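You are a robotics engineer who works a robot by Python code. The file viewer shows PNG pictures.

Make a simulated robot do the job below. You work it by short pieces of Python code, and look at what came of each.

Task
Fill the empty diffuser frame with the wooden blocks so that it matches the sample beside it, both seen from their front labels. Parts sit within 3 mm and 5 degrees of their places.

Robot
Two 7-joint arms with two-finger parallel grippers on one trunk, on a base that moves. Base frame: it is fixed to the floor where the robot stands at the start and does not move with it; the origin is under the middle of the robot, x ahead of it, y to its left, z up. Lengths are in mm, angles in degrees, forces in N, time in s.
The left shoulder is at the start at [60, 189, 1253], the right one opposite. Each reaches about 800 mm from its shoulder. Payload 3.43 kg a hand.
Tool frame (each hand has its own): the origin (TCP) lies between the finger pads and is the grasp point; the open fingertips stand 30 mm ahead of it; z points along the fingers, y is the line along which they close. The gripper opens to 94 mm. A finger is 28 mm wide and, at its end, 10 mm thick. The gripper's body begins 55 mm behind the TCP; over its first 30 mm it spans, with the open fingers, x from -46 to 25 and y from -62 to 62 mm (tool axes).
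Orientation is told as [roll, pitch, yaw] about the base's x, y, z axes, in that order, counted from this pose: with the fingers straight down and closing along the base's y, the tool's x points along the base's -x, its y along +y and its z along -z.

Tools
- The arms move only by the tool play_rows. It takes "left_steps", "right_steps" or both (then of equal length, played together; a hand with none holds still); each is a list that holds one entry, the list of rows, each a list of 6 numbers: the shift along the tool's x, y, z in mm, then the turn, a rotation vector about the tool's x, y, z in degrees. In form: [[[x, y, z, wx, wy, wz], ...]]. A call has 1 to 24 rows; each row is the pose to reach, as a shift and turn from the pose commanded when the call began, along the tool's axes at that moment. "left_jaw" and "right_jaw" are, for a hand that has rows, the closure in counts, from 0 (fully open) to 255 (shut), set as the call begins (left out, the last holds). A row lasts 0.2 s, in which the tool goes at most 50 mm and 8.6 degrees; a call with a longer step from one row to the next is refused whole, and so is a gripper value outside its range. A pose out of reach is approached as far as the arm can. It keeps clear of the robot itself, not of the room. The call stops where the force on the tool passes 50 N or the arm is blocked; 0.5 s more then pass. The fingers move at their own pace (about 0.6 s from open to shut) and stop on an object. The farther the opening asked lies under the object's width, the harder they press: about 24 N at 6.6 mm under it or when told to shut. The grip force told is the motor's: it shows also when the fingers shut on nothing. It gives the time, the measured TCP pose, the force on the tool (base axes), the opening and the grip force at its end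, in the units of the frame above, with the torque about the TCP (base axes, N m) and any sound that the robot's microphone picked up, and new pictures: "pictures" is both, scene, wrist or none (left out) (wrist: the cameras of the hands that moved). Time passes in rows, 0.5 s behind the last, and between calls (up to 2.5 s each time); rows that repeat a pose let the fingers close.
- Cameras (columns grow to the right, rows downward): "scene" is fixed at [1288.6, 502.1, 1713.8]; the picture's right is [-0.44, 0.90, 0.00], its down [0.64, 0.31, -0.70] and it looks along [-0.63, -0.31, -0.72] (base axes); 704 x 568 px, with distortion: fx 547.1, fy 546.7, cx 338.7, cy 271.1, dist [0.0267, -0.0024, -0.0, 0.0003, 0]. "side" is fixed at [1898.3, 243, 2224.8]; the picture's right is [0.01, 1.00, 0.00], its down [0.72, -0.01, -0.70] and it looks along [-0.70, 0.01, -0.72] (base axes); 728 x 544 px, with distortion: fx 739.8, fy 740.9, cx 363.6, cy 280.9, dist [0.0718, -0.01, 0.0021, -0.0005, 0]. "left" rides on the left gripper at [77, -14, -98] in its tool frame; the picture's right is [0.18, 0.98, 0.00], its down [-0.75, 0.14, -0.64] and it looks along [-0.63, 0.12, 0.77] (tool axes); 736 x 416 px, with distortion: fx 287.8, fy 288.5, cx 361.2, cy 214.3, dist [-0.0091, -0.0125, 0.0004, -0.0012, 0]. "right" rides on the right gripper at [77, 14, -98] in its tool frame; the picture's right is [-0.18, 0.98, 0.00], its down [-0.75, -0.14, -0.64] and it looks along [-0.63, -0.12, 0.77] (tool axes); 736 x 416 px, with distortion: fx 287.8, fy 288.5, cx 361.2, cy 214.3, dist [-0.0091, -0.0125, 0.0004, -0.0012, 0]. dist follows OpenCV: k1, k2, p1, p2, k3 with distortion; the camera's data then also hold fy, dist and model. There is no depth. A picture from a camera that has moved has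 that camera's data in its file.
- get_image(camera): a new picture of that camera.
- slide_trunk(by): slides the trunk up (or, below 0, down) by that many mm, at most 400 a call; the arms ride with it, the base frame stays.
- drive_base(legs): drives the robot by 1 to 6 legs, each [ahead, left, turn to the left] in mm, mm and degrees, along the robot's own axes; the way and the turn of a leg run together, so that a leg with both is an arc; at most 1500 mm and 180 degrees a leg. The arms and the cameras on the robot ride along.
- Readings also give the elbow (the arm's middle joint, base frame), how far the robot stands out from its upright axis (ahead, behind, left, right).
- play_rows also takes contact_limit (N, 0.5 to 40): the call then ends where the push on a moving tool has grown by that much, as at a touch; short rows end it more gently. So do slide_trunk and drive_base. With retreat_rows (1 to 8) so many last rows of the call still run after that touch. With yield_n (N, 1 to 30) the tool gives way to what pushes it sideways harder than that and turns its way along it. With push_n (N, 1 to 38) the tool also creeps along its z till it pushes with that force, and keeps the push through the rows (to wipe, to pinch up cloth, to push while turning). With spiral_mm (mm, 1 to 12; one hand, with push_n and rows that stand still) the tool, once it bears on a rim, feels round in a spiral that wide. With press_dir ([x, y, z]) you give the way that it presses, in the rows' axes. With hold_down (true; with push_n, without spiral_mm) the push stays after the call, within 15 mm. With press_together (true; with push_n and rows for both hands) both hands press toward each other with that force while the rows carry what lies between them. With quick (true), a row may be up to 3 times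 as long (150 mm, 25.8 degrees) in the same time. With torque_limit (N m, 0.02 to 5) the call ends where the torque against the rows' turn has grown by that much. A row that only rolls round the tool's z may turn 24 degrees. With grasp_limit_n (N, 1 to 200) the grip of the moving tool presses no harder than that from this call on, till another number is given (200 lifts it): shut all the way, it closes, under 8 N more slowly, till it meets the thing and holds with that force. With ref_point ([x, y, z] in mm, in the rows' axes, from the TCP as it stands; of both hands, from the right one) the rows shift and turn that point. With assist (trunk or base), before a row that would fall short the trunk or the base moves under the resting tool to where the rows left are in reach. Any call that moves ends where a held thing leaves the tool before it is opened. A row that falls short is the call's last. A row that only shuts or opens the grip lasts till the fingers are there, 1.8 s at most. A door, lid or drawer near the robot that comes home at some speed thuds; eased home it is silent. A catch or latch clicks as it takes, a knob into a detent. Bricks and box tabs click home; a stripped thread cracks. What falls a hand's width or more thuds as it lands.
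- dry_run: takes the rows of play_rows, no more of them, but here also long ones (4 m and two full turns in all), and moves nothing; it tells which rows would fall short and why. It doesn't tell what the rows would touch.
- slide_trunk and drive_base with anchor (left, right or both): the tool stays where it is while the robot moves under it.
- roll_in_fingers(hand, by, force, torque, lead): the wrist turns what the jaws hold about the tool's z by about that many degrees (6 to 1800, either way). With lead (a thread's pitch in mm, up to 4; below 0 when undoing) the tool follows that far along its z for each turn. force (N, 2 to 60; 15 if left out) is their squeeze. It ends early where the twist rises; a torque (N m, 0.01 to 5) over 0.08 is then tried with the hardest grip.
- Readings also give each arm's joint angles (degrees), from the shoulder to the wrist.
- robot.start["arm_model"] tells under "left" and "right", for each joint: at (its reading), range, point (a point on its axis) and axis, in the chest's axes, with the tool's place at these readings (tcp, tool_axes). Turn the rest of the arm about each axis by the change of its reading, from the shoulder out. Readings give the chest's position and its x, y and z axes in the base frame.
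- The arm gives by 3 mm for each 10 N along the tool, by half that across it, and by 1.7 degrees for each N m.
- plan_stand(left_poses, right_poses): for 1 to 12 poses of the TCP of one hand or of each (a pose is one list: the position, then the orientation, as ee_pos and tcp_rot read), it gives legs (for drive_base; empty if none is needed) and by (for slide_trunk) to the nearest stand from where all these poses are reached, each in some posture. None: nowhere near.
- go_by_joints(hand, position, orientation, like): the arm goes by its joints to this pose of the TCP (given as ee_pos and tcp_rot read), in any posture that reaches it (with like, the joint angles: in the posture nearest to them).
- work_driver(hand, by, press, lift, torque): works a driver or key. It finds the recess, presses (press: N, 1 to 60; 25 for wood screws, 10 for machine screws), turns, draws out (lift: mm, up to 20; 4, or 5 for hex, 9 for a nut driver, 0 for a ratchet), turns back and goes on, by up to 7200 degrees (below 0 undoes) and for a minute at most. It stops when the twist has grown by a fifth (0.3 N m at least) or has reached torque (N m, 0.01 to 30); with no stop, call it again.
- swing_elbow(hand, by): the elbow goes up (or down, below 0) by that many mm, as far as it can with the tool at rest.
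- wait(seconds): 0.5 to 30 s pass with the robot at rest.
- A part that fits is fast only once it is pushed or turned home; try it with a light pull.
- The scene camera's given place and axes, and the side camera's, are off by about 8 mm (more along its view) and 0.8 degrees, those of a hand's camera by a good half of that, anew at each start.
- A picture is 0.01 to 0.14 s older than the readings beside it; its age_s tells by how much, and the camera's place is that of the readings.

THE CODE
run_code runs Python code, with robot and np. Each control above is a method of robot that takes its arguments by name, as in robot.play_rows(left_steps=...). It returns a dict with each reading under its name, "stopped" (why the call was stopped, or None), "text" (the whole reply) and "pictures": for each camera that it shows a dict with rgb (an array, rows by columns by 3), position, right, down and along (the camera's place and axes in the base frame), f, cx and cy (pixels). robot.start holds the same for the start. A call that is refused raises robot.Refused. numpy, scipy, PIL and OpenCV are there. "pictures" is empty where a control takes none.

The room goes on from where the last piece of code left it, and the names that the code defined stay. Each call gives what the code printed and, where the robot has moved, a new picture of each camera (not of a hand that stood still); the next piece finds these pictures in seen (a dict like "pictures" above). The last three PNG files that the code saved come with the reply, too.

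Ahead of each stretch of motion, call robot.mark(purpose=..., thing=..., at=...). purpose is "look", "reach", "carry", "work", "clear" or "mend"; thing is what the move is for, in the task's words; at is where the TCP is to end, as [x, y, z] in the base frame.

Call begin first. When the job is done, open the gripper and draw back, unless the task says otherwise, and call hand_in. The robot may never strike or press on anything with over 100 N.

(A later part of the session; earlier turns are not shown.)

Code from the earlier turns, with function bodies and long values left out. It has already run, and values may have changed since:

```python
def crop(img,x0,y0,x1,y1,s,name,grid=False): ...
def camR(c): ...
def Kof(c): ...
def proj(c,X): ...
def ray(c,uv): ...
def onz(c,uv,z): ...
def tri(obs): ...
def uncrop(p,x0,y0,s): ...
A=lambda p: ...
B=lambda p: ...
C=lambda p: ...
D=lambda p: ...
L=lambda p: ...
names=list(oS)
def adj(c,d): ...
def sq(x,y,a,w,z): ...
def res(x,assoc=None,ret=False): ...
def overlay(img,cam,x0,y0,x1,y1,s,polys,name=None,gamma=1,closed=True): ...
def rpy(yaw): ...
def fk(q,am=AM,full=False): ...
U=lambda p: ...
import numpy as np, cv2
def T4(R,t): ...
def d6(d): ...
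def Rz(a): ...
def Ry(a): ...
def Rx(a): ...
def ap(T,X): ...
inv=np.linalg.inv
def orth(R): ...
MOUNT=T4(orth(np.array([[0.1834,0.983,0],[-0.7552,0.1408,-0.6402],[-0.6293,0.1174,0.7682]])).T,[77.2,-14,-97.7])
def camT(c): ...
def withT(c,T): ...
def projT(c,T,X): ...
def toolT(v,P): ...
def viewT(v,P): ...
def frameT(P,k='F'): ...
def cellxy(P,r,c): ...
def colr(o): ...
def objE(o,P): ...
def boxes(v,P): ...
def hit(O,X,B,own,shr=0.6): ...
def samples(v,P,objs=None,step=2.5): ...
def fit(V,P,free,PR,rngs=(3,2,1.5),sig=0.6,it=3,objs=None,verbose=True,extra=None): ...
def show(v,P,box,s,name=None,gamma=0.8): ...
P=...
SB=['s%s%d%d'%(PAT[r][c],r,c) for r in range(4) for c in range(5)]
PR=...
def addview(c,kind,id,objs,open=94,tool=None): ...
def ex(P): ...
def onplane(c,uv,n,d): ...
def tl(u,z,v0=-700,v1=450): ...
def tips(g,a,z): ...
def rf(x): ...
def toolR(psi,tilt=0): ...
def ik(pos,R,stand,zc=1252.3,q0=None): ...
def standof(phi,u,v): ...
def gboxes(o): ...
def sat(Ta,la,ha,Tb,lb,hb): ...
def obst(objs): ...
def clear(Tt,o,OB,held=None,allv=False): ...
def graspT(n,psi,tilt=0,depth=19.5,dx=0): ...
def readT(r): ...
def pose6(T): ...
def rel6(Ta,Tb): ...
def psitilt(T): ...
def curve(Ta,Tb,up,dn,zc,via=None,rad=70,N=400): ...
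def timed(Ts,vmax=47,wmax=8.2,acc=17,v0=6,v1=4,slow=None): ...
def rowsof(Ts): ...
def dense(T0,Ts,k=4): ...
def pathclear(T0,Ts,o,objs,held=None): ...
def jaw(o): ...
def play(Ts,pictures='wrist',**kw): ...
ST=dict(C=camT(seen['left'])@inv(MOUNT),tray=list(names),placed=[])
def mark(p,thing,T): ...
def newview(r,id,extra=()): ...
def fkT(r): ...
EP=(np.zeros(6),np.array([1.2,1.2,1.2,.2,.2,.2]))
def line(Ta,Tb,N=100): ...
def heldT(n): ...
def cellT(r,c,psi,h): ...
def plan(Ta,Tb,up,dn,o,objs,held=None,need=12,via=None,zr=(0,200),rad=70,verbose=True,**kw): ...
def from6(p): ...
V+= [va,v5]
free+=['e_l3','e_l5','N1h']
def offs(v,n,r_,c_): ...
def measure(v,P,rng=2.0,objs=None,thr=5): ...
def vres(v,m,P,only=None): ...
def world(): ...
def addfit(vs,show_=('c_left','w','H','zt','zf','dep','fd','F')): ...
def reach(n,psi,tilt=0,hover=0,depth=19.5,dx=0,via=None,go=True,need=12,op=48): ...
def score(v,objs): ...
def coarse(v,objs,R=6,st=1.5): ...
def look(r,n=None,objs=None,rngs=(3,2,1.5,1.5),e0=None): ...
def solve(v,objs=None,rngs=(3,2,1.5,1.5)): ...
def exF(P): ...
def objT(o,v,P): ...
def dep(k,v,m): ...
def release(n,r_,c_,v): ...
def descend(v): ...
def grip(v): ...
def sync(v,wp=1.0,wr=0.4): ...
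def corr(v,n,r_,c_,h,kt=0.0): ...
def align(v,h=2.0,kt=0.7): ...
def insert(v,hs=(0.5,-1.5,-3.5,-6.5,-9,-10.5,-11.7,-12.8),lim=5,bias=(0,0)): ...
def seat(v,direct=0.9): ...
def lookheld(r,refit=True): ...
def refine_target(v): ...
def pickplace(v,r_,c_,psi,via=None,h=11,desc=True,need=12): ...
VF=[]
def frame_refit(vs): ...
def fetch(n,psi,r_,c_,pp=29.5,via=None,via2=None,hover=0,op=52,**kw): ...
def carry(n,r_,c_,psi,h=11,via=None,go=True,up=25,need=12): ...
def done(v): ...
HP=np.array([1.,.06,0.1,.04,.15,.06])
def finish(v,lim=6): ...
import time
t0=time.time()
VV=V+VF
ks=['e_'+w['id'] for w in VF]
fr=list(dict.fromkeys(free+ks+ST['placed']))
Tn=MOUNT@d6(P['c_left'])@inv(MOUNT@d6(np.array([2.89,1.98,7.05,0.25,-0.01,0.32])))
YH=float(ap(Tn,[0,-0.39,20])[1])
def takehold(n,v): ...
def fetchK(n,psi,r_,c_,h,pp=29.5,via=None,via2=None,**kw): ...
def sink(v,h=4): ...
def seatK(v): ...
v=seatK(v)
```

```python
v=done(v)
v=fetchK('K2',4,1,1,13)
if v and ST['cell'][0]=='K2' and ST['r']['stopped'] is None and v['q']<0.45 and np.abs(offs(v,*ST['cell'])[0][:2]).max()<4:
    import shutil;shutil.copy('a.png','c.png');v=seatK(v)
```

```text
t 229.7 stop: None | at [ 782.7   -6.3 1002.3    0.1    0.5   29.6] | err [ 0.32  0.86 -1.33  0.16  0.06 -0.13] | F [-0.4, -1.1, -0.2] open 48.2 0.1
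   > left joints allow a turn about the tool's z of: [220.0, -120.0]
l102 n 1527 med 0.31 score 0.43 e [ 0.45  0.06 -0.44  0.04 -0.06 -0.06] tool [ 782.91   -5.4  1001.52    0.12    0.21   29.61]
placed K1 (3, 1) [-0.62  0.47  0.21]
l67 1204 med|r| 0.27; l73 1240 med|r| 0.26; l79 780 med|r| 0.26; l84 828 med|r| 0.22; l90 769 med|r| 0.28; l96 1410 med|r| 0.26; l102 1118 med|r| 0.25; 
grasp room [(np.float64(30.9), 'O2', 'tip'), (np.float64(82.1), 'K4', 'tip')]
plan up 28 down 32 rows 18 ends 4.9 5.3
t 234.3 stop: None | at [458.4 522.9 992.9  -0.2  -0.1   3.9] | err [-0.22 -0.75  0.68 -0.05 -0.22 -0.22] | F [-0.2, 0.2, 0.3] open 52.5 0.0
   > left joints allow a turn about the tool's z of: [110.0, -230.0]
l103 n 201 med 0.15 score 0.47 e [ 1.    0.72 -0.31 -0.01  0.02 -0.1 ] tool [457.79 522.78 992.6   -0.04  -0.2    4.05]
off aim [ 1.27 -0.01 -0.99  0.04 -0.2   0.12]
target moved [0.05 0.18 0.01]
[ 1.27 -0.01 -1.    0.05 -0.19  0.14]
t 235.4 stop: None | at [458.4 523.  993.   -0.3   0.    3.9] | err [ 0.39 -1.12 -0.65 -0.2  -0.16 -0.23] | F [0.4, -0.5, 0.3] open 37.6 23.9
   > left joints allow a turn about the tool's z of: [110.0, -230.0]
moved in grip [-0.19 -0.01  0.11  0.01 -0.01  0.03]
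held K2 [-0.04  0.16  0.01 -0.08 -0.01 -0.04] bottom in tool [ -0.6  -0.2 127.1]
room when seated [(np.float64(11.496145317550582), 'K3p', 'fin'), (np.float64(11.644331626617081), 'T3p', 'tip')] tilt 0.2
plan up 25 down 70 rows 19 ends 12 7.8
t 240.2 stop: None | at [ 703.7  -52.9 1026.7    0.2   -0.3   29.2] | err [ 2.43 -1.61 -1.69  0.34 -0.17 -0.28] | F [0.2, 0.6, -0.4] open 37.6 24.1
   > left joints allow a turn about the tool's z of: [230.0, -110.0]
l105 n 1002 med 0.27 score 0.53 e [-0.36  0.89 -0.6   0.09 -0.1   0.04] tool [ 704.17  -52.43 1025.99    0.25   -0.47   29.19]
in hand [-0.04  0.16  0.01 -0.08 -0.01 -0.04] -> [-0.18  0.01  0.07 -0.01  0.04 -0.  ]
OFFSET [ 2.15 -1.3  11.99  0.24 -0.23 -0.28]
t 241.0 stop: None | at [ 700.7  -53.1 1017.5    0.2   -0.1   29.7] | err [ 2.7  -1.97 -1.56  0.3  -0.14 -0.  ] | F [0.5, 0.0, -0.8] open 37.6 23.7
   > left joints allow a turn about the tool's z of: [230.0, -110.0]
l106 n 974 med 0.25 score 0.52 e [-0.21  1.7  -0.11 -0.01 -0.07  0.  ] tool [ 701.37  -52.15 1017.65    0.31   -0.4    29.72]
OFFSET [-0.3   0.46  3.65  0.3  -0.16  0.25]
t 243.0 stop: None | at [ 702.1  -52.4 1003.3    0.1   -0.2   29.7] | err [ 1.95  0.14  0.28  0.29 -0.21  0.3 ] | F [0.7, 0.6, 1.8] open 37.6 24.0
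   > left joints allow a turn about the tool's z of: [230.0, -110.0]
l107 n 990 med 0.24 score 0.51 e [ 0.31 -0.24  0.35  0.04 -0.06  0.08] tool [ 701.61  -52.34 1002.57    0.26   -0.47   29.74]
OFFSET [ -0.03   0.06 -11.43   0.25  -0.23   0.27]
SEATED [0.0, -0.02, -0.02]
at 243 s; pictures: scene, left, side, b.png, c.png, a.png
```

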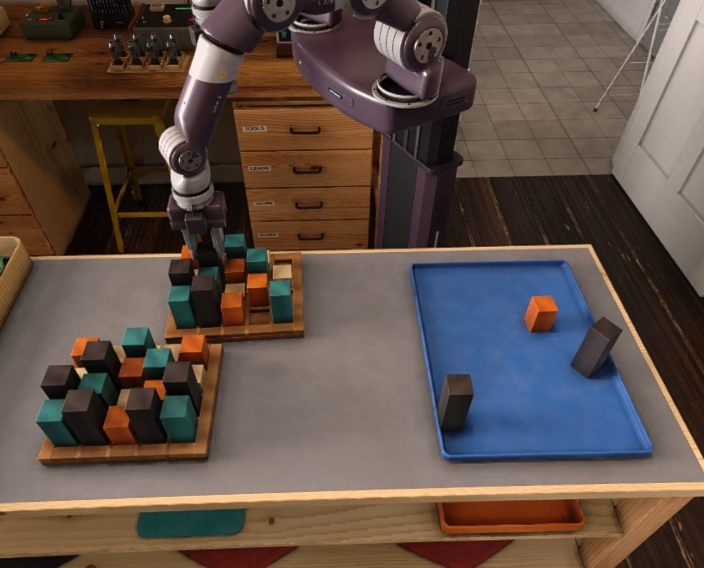

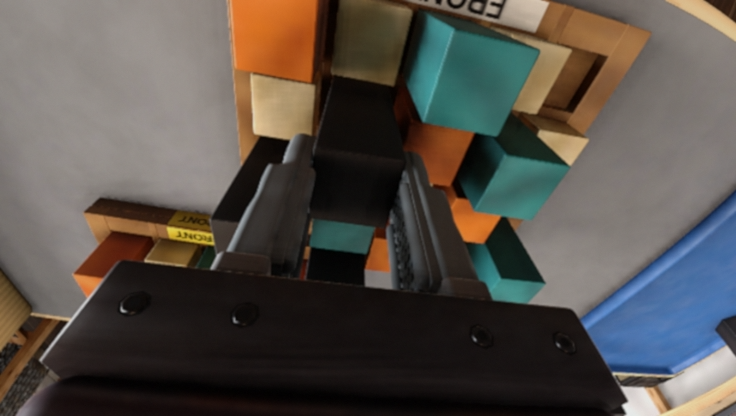

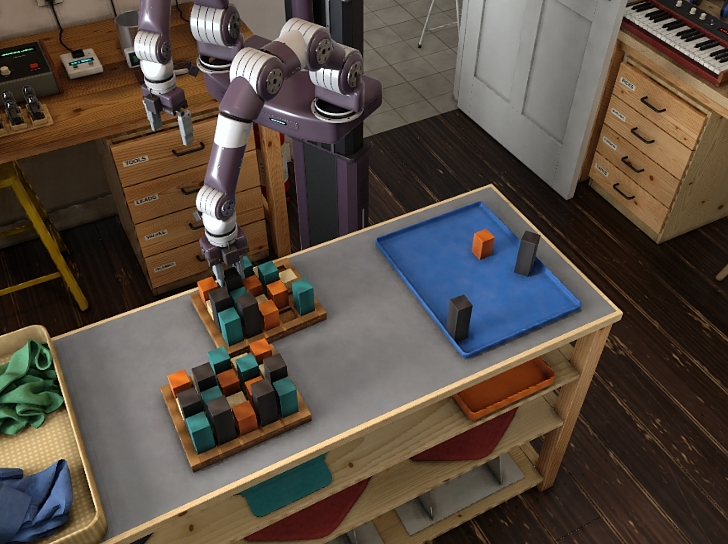

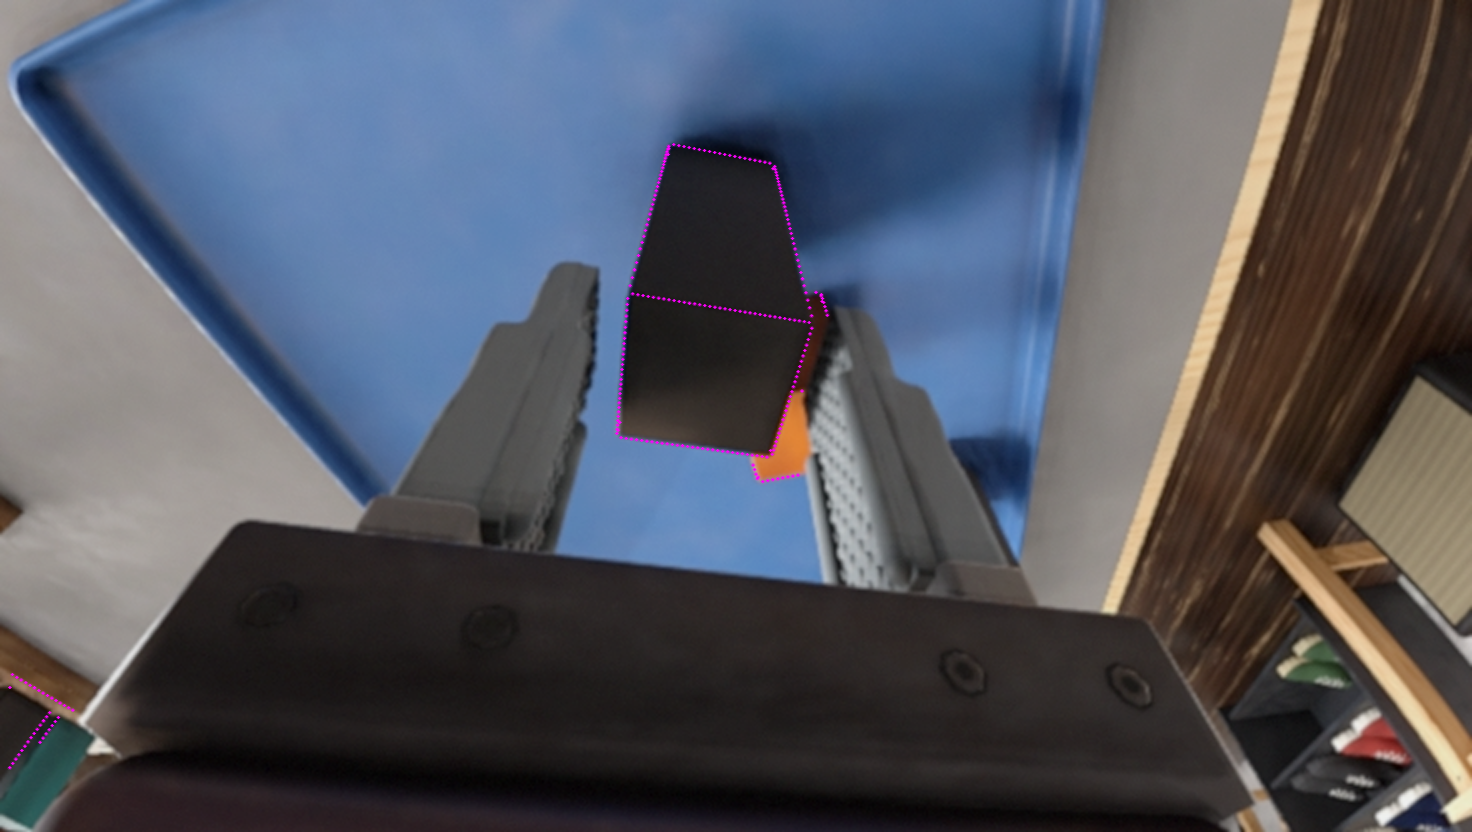

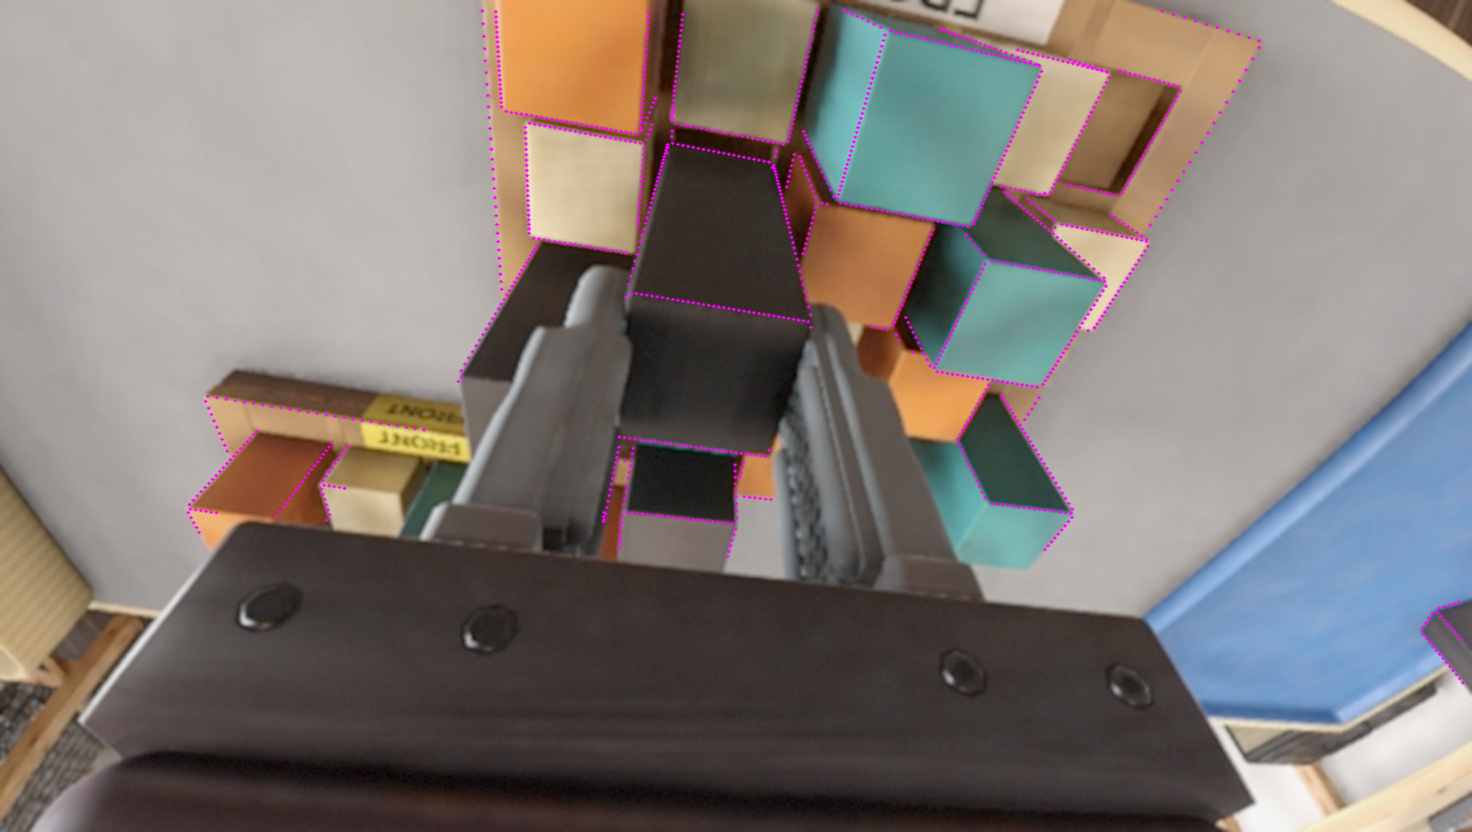

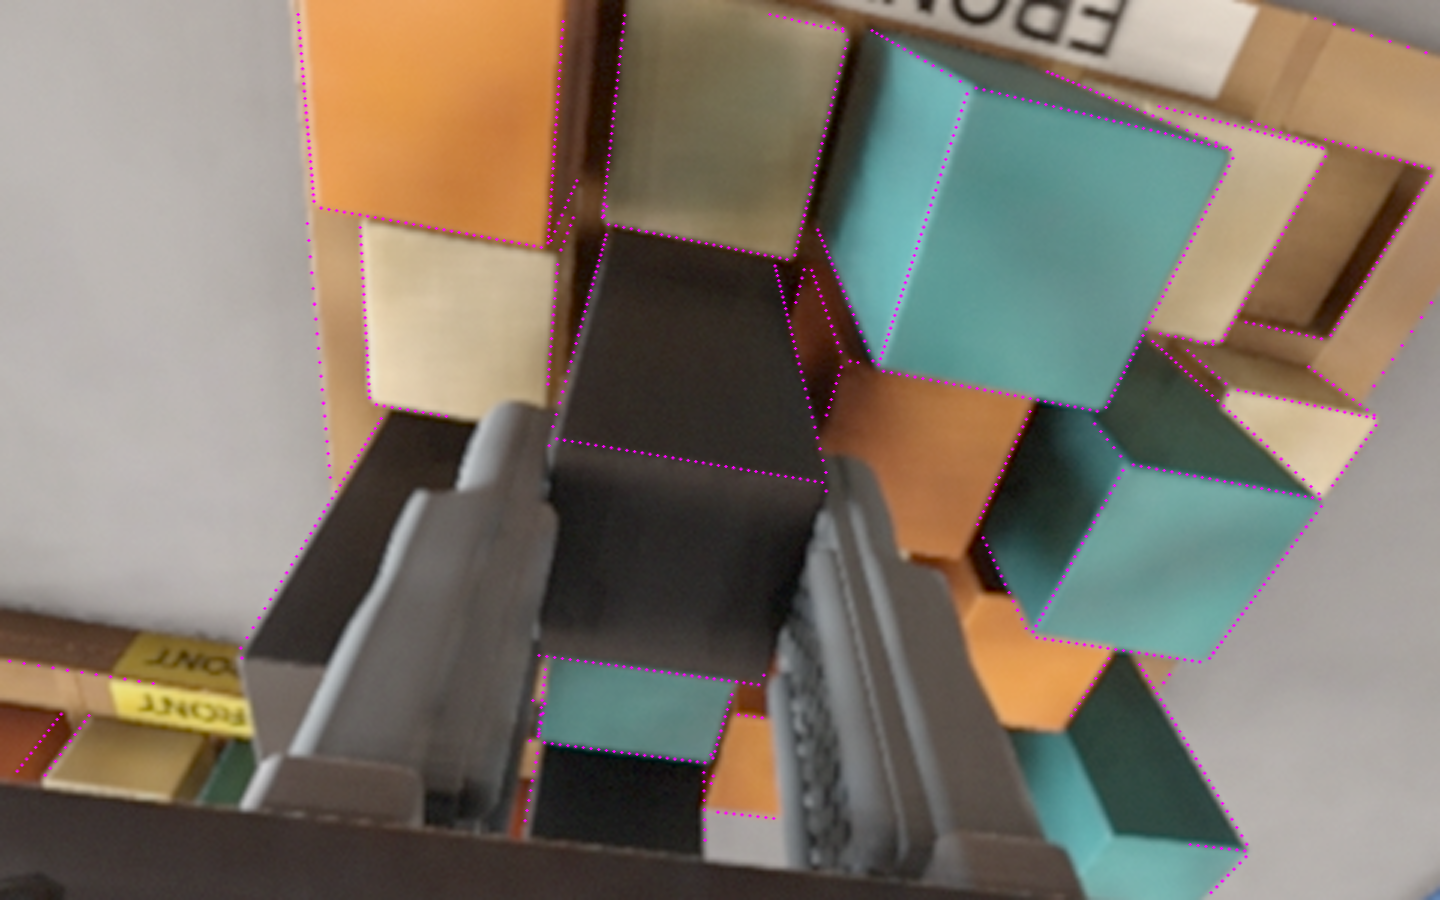

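```python
v=done(v)
v=fetch('O2',29,0,4,depth=18)
```

```text
t 243.6 stop: None | at [ 702.1  -53.8 1000.2    0.2   -0.1   29.7] | err [-0.21 -1.89 -2.38  0.35 -0.03  0.23] | F [-0.5, 0.1, -0.3] open 48.4 0.1
   > left joints allow a turn about the tool's z of: [230.0, -110.0]
l108 n 1063 med 0.24 score 0.48 e [-0.81  0.5   0.09  0.02 -0.18  0.04] tool [ 701.86  -53.39 1000.11    0.33   -0.4    29.71]
placed K2 (1, 1) [-0.72  0.36  0.34]
l73 1242 med|r| 0.27; l79 778 med|r| 0.23; l84 829 med|r| 0.23; l90 776 med|r| 0.28; l96 1418 med|r| 0.29; l102 1128 med|r| 0.26; l108 1130 med|r| 0.23; 
grasp room [(np.float64(30.1), 'K4', 'body')]
plan up 28 down 32 rows 19 ends 3.7 5.3
t 248.4 stop: None | at [507.7 568.  942.9  -0.1   0.2  28.8] | err [ 0.87  0.2   0.88 -0.15 -0.02 -0.18] | F [0.0, -0.1, -0.3] open 52.1 0.0
   > left joints allow a turn about the tool's z of: [130.0, -200.0]
l109 n 271 med 0.18 score 0.57 e [-0.2   1.45 -0.16  0.11  0.35  0.04] tool [507.39 568.16 943.24  -0.26   0.33  28.8 ]
off aim [-1.06  1.2  -1.04  0.26  0.33  0.22]
target moved [ 0.03  0.03 -0.14]
t 249.2 stop: None | at [507.4 568.  943.   -0.1   0.3  28.8] | err [ 0.65  0.26  0.94 -0.2   0.08 -0.17] | F [-0.5, 0.0, 0.8] open 36.8 24.1
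   > left joints allow a turn about the tool's z of: [130.0, -200.0]
moved in grip [0.25 0.16 0.03 0.   0.01 0.  ]
held O2 [-0.24  0.03  0.05 -0.   -0.24  0.02] bottom in tool [ 0.55 -0.32 77.8 ]
room when seated [(np.float64(7.806804926604606), 'N4p', 'tip'), (np.float64(9.0179078558219), 'T5p', 'fin')] tilt -0.6
plan up 25 down 25 rows 16 ends 12 7.6
t 252.8 stop: None | at [597.6  45.3 974.7   0.    0.4  29.4] | err [ 0.52 -0.9  -1.01  0.09 -0.26 -0.03] | F [-0.6, -0.3, -0.8] open 37.0 23.4
   > left joints allow a turn about the tool's z of: [220.0, -270.0]
l111 n 804 med 0.40 score 0.34 e [-0.9  -0.63  0.73  0.09  0.05  0.05] tool [597.77  45.85 974.01   0.     0.4   29.37]
in hand [-0.24  0.03  0.05 -0.   -0.24  0.02] -> [-0.22 -0.02  0.05  0.   -0.01  0.02]
OFFSET [ 1.2  -1.72  9.24  0.01  0.03 -0.08]
t 253.9 stop: None | at [595.1  45.9 967.3   0.    0.4  29.4] | err [ 0.86 -1.43 -1.47  0.   -0.28 -0.13] | F [-1.2, -0.5, -1.2] open 37.0 24.2
   > left joints allow a turn about the tool's z of: [220.0, -270.0]
l112 n 724 med 0.42 score 0.33 e [-0.22 -0.13  0.58  0.05  0.05 -0.04] tool [595.35  46.3  967.48  -0.05   0.39  29.42]
OFFSET [-0.65 -0.2   2.71 -0.04  0.01 -0.02]
t 255.9 stop: None | at [596.3  47.  953.4  -0.    0.5  29.4] | err [ 2.16 -2.23 -0.27 -0.09 -0.21 -0.08] | F [-0.8, -1.5, 1.6] open 37.0 23.8
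   > left joints allow a turn about the tool's z of: [220.0, -270.0]
l113 n 666 med 0.36 score 0.35 e [-0.37  1.56  0.34 -0.04  0.02  0.07] tool [596.36  47.54 953.39  -0.05   0.42  29.39]
OFFSET [  0.79   0.37 -11.38  -0.05   0.05  -0.06]
SEATED [-0.06, 0.04, -0.01]
at 256 s; pictures: scene, left, side, b.png, a.png
```

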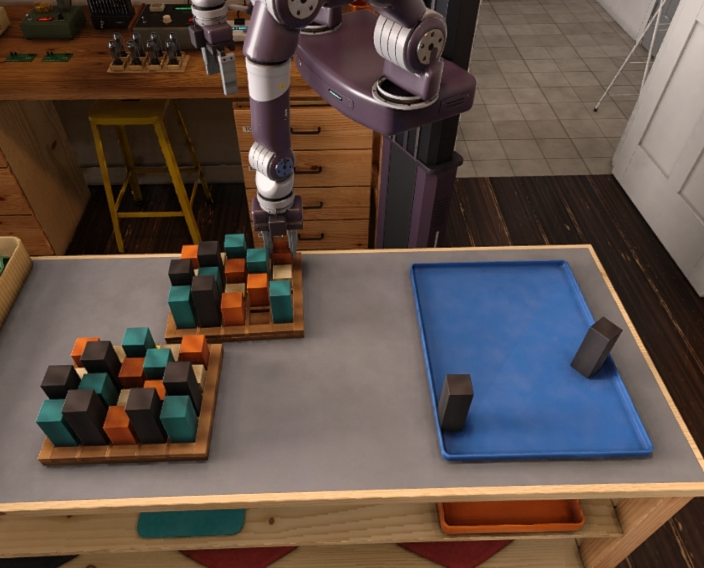

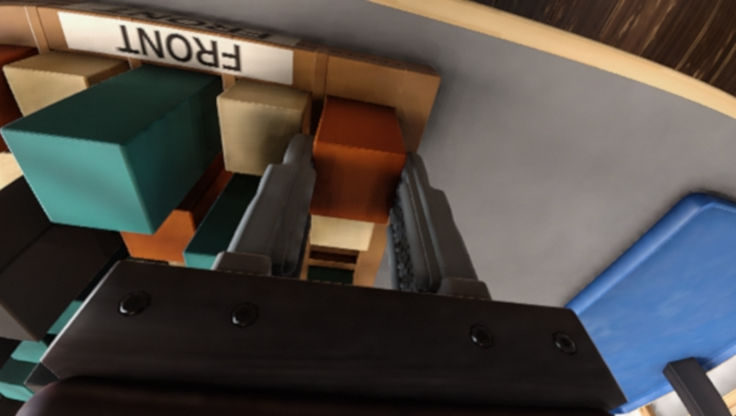

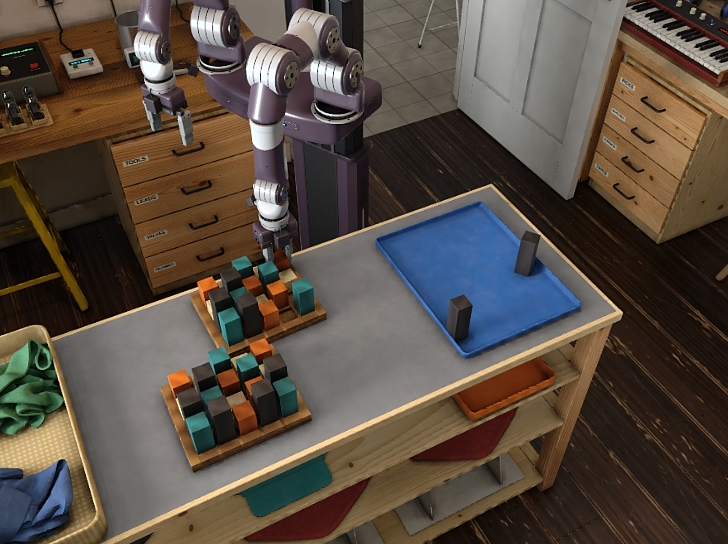

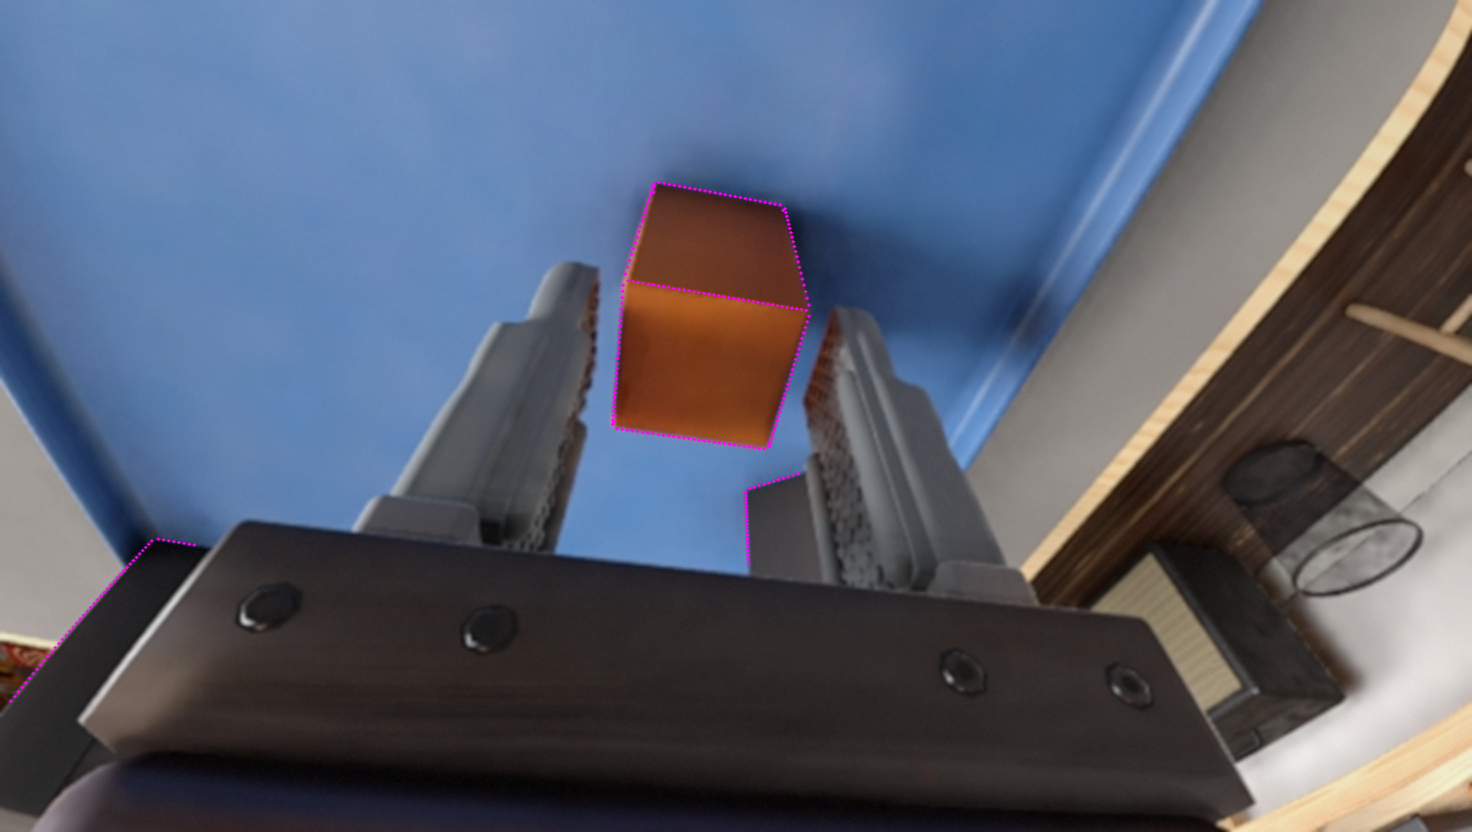

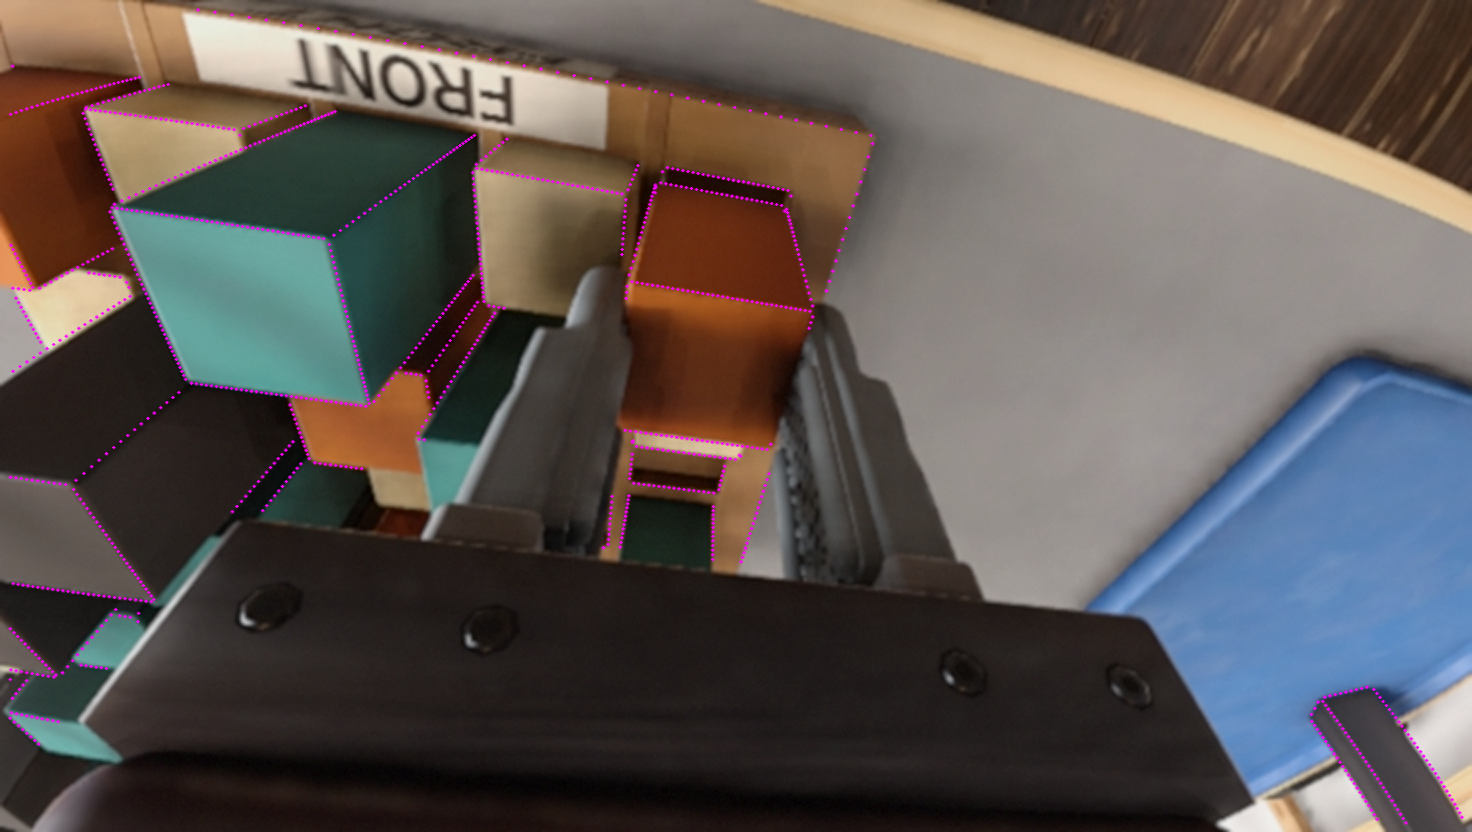

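```python
v=done(v)
v=fetchK('K4',62,3,3,34)
if v and ST['cell'][0]=='K4' and ST['r']['stopped'] is None and v['q']<0.45 and np.abs(offs(v,*ST['cell'])[0][:2]).max()<4:
    shutil.copy('a.png','c.png');v=seatK(v)
```

```text
t 256.5 stop: None | at [595.   48.6 953.7  -0.    0.5  29.4] | err [-0.5   0.57 -1.36 -0.02 -0.26 -0.11] | F [0.4, 0.4, -0.6] open 47.9 0.0
   > left joints allow a turn about the tool's z of: [220.0, -270.0]
l114 n 736 med 0.34 score 0.35 e [ 0.07 -0.38 -0.38 -0.01  0.06  0.  ] tool [595.99  47.75 952.41  -0.01   0.4   29.43]
placed O2 (0, 4) [0.02 0.63 0.4 ]
l79 780 med|r| 0.24; l84 829 med|r| 0.23; l90 775 med|r| 0.26; l96 1411 med|r| 0.28; l102 1113 med|r| 0.25; l108 1144 med|r| 0.24; l114 797 med|r| 0.28; 
grasp room []
plan up 43 down 32 rows 19 ends 4.7 5.3
t 261.4 stop: None | at [567.7 666.5 992.2  -0.1   0.   62.4] | err [-1.    0.49  0.24 -0.02 -0.11  0.13] | F [0.2, -0.2, 0.4] open 51.9 0.1
   > left joints allow a turn about the tool's z of: [170.0, -170.0]
l115 n 199 med 0.19 score 0.58 e [ 1.45  0.34 -1.3  -0.03 -0.01  0.19] tool [566.78 665.4  993.15   0.01  -0.13  62.39]
off aim [ 1.48  1.45 -1.54 -0.01 -0.13  0.07]
target moved [0.01 0.01 0.07]
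[ 1.49  1.45 -1.55  0.   -0.13  0.13]
t 262.4 stop: None | at [567.9 666.3 992.2   0.1   0.   62.4] | err [-1.19 -1.16  1.    0.03 -0.15 -0.  ] | F [-0.1, -0.9, 1.2] open 37.1 24.1
   > left joints allow a turn about the tool's z of: [170.0, -170.0]
moved in grip [ 0.  0. -0. -0.  0.  0.]
held K4 [-0.24 -0.05  0.01 -0.    0.08  0.03] bottom in tool [ -0.96  -0.41 127.76]
room when seated [(np.float64(8.043452964247649), 'T4p', 'tip'), (np.float64(29.804937987348087), 'K1p', 'fin')] tilt 0.2
plan up 25 down 55 rows 19 ends 12 8.0
t 267.4 stop: None | at [ 738.9   72.3 1048.     0.2    0.    29.6] | err [ 2.49 -1.26 -2.48  0.11 -0.02  0.16] | F [-0.1, 0.0, -0.8] open 37.1 23.4
   > left joints allow a turn about the tool's z of: [210.0, -120.0]
l117 n 720 med 0.25 score 0.50 e [-0.64  0.65 -0.12  0.03 -0.05 -0.05] tool [ 738.9    72.96 1046.38    0.08   -0.29   29.66]
in hand [-0.24 -0.05  0.01 -0.    0.08  0.03] -> [-0.25  0.07  0.03 -0.05  0.08 -0.  ]
OFFSET [ 2.34 -1.36 31.66  0.03 -0.07  0.19]
t 268.4 stop: None | at [ 734.9   74.1 1020.7    0.2    0.    29.6] | err [ 1.91 -0.08 -0.99  0.19 -0.03  0.36] | F [0.4, -0.2, -0.6] open 37.1 23.9
   > left joints allow a turn about the tool's z of: [210.0, -120.0]
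l118 n 831 med 0.24 score 0.48 e [-0.23  0.23  0.73  0.15 -0.01 -0.02] tool [ 735.46   73.57 1019.35    0.04   -0.26   29.68]
OFFSET [-0.42  0.78  4.64 -0.   -0.04  0.2 ]
t 270.1 stop: stopped in row 6 (left hand): the force on the tool changed by as much as was asked; the commanded pose now lies on the row's line, as far along as the tool got | at [ 734.5   73.1 1012.5    0.4   -0.1   29.2] | err [ 2.61 -0.04  9.43  0.31 -0.07  0.09] | F [-0.3, 0.2, -0.3] open 37.1 24.1
   > left joints allow a turn about the tool's z of: [210.0, -120.0]
   > stopped in row 6 (left hand): the force on the tool changed by as much as was asked; the commanded pose now lies on the row's line, as far along as the tool got
l119 n 831 med 0.23 score 0.46 e [0.23 0.86 0.92 0.04 0.08 0.04] tool [ 736.19   73.45 1012.15    0.26   -0.2    29.19]
OFFSET [ 0.04  0.8  -2.57  0.22  0.01 -0.29]
NOT SEATED [0.06, -0.02, -0.02]
at 270 s; pictures: scene, left, side, b.png, c.png, a.png
```

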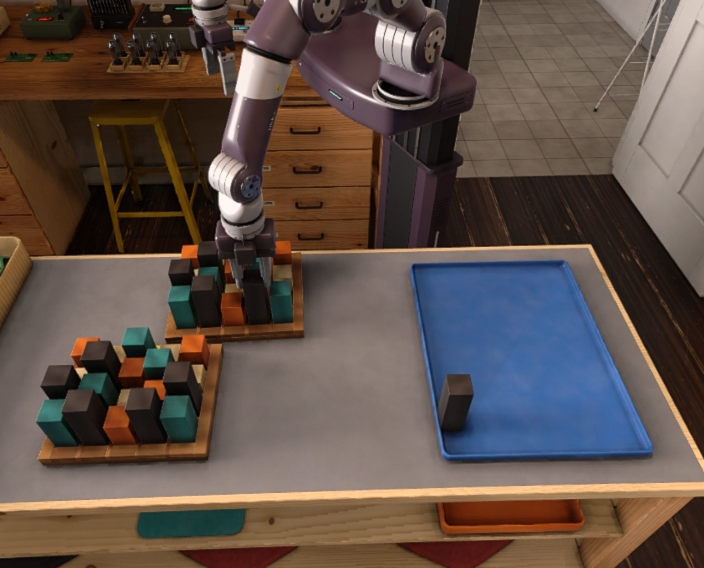

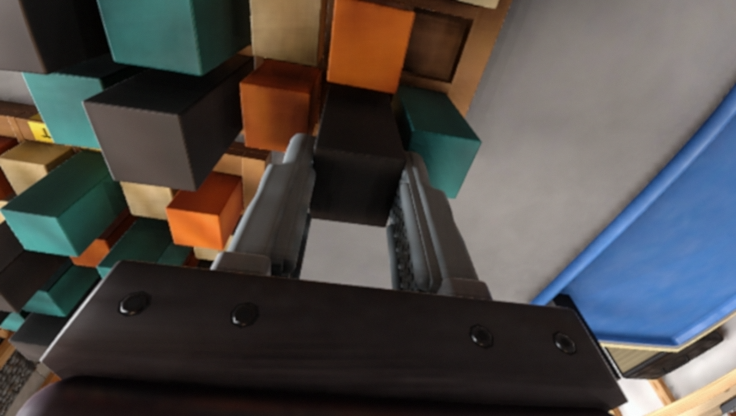

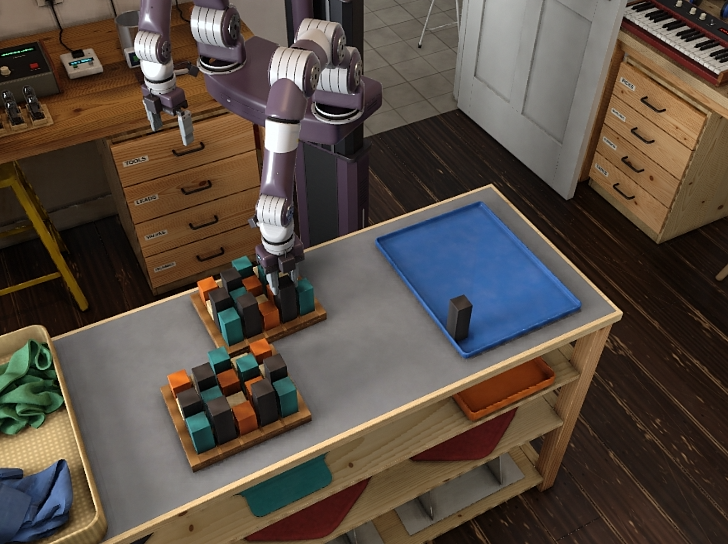

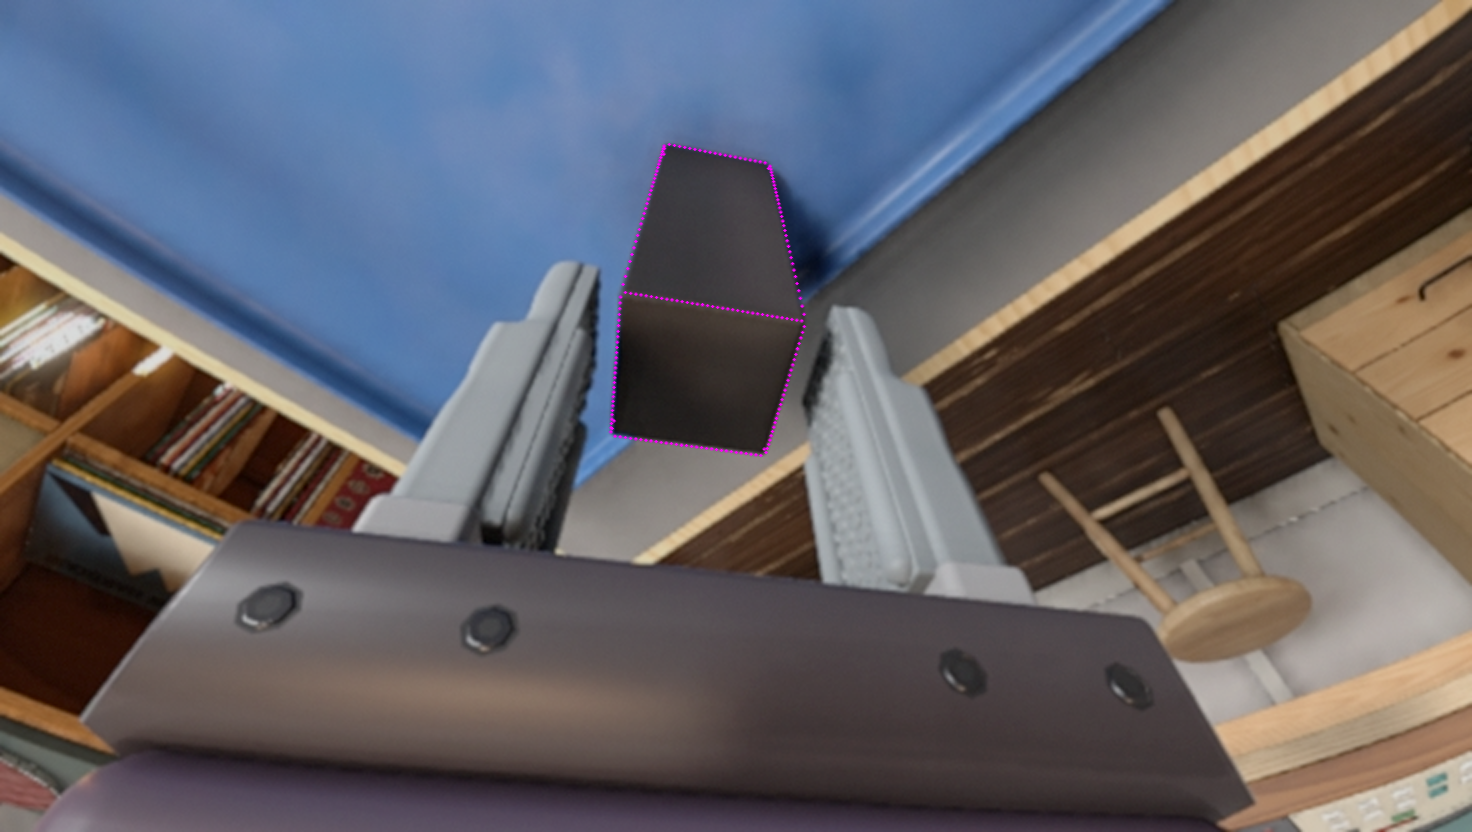

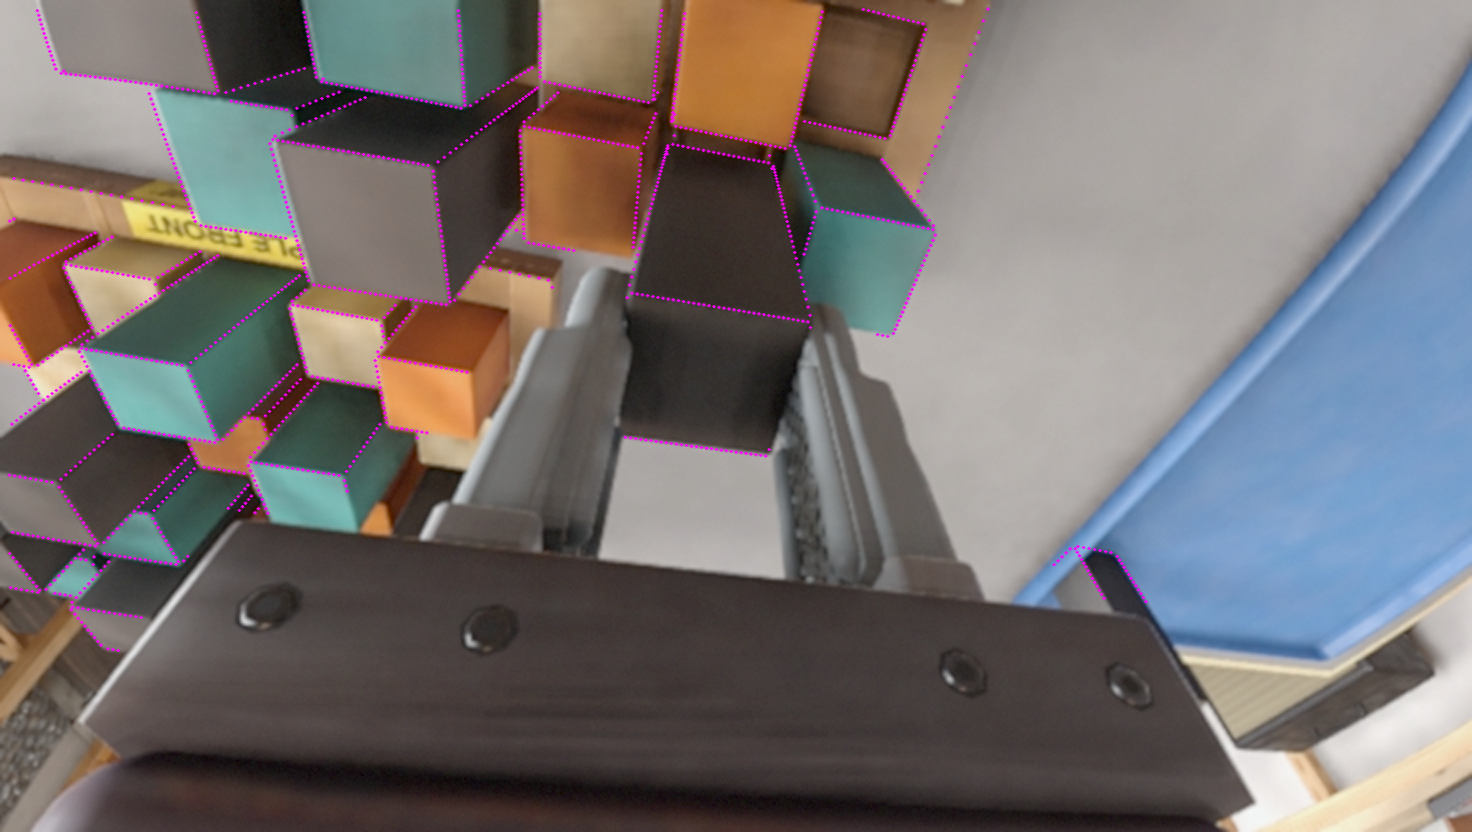

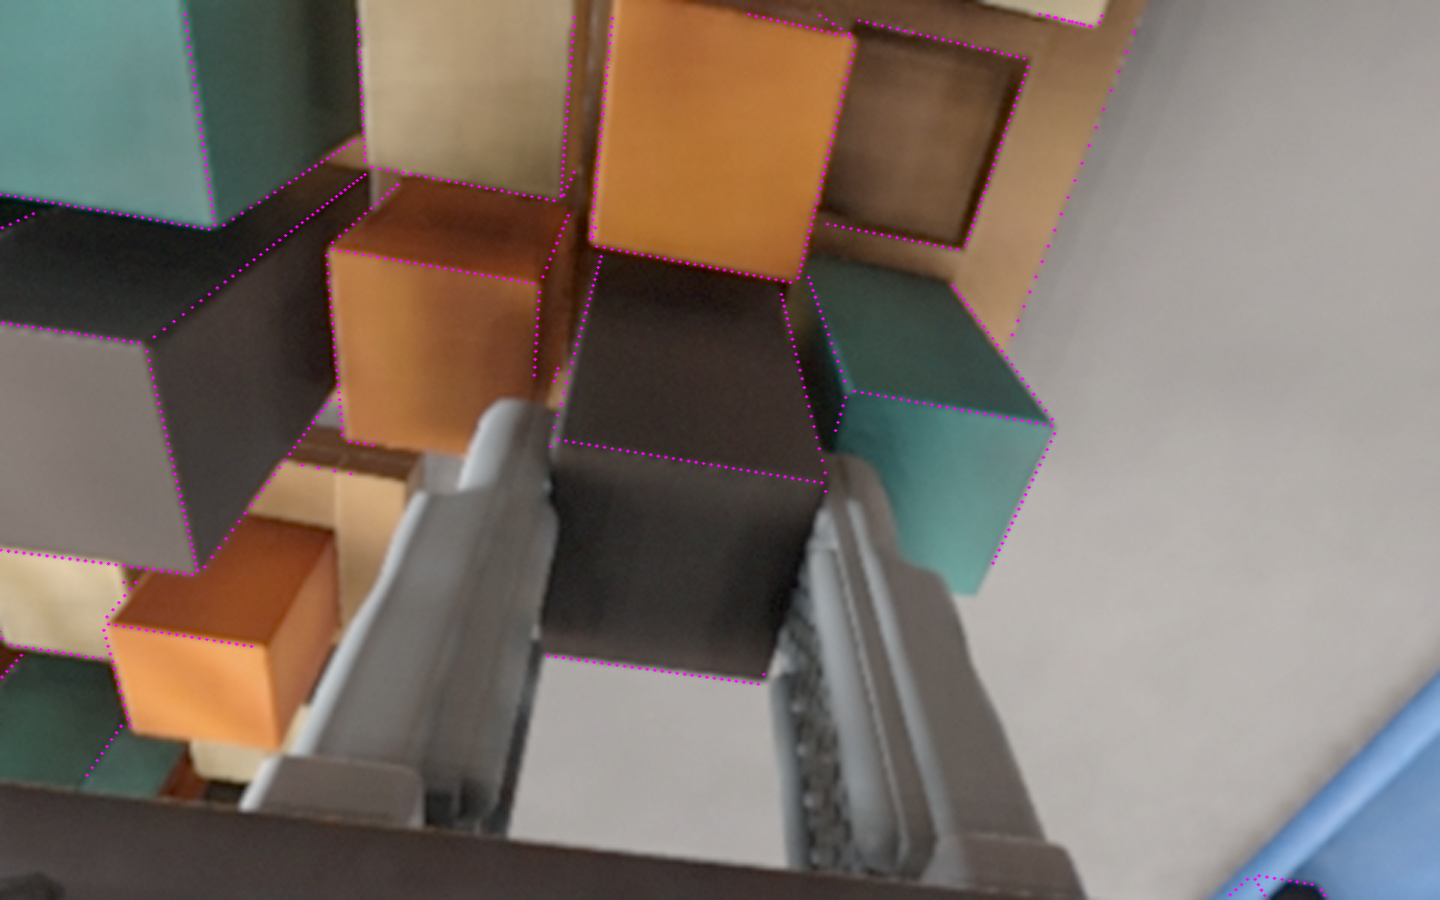

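```python
old=P['K4h'].copy()
fit([v],P,['K4h'],{'K4h':(old,np.array([1.5,.1,2,.05,1,.1]))},rngs=(3,2,1.5),objs=['K4h']);print(old,P['K4h'],offs(v,'K4',3,3)[0])
slid=abs(P['K4h'][2]-old[2]);P['K4h'][:]=old
if slid<1.2: v=finish(v)
show(v,P,(130,0,610,300),3,'a.png',gamma=0.6);
```

```text
l119 83 med|r| 0.27; 
[-0.25  0.07  0.03 -0.05  0.08 -0.  ] [ 0.51  0.19  0.28 -0.1  -0.45  0.  ] [ 0.8   0.92 -2.31  0.16 -0.52 -0.28]
t 271.5 stop: None | at [ 735.9   72.5 1002.8    0.3   -0.1   29.3] | err [-1.18 -0.    1.77  0.21 -0.03  0.12] | F [-0.6, 0.6, 0.5] open 37.1 23.5
   > left joints allow a turn about the tool's z of: [210.0, -120.0]
l120 n 867 med 0.24 score 0.45 e [-0.71 -0.71  0.49  0.07 -0.01 -0.01] tool [ 735.98   73.18 1003.2     0.13   -0.25   29.26]
OFFSET [ -0.17   0.38 -11.52   0.09  -0.04  -0.22]
SEATED [0.14, 0.07, 0.02]
at 272 s; pictures: scene, left, side, a.png
```

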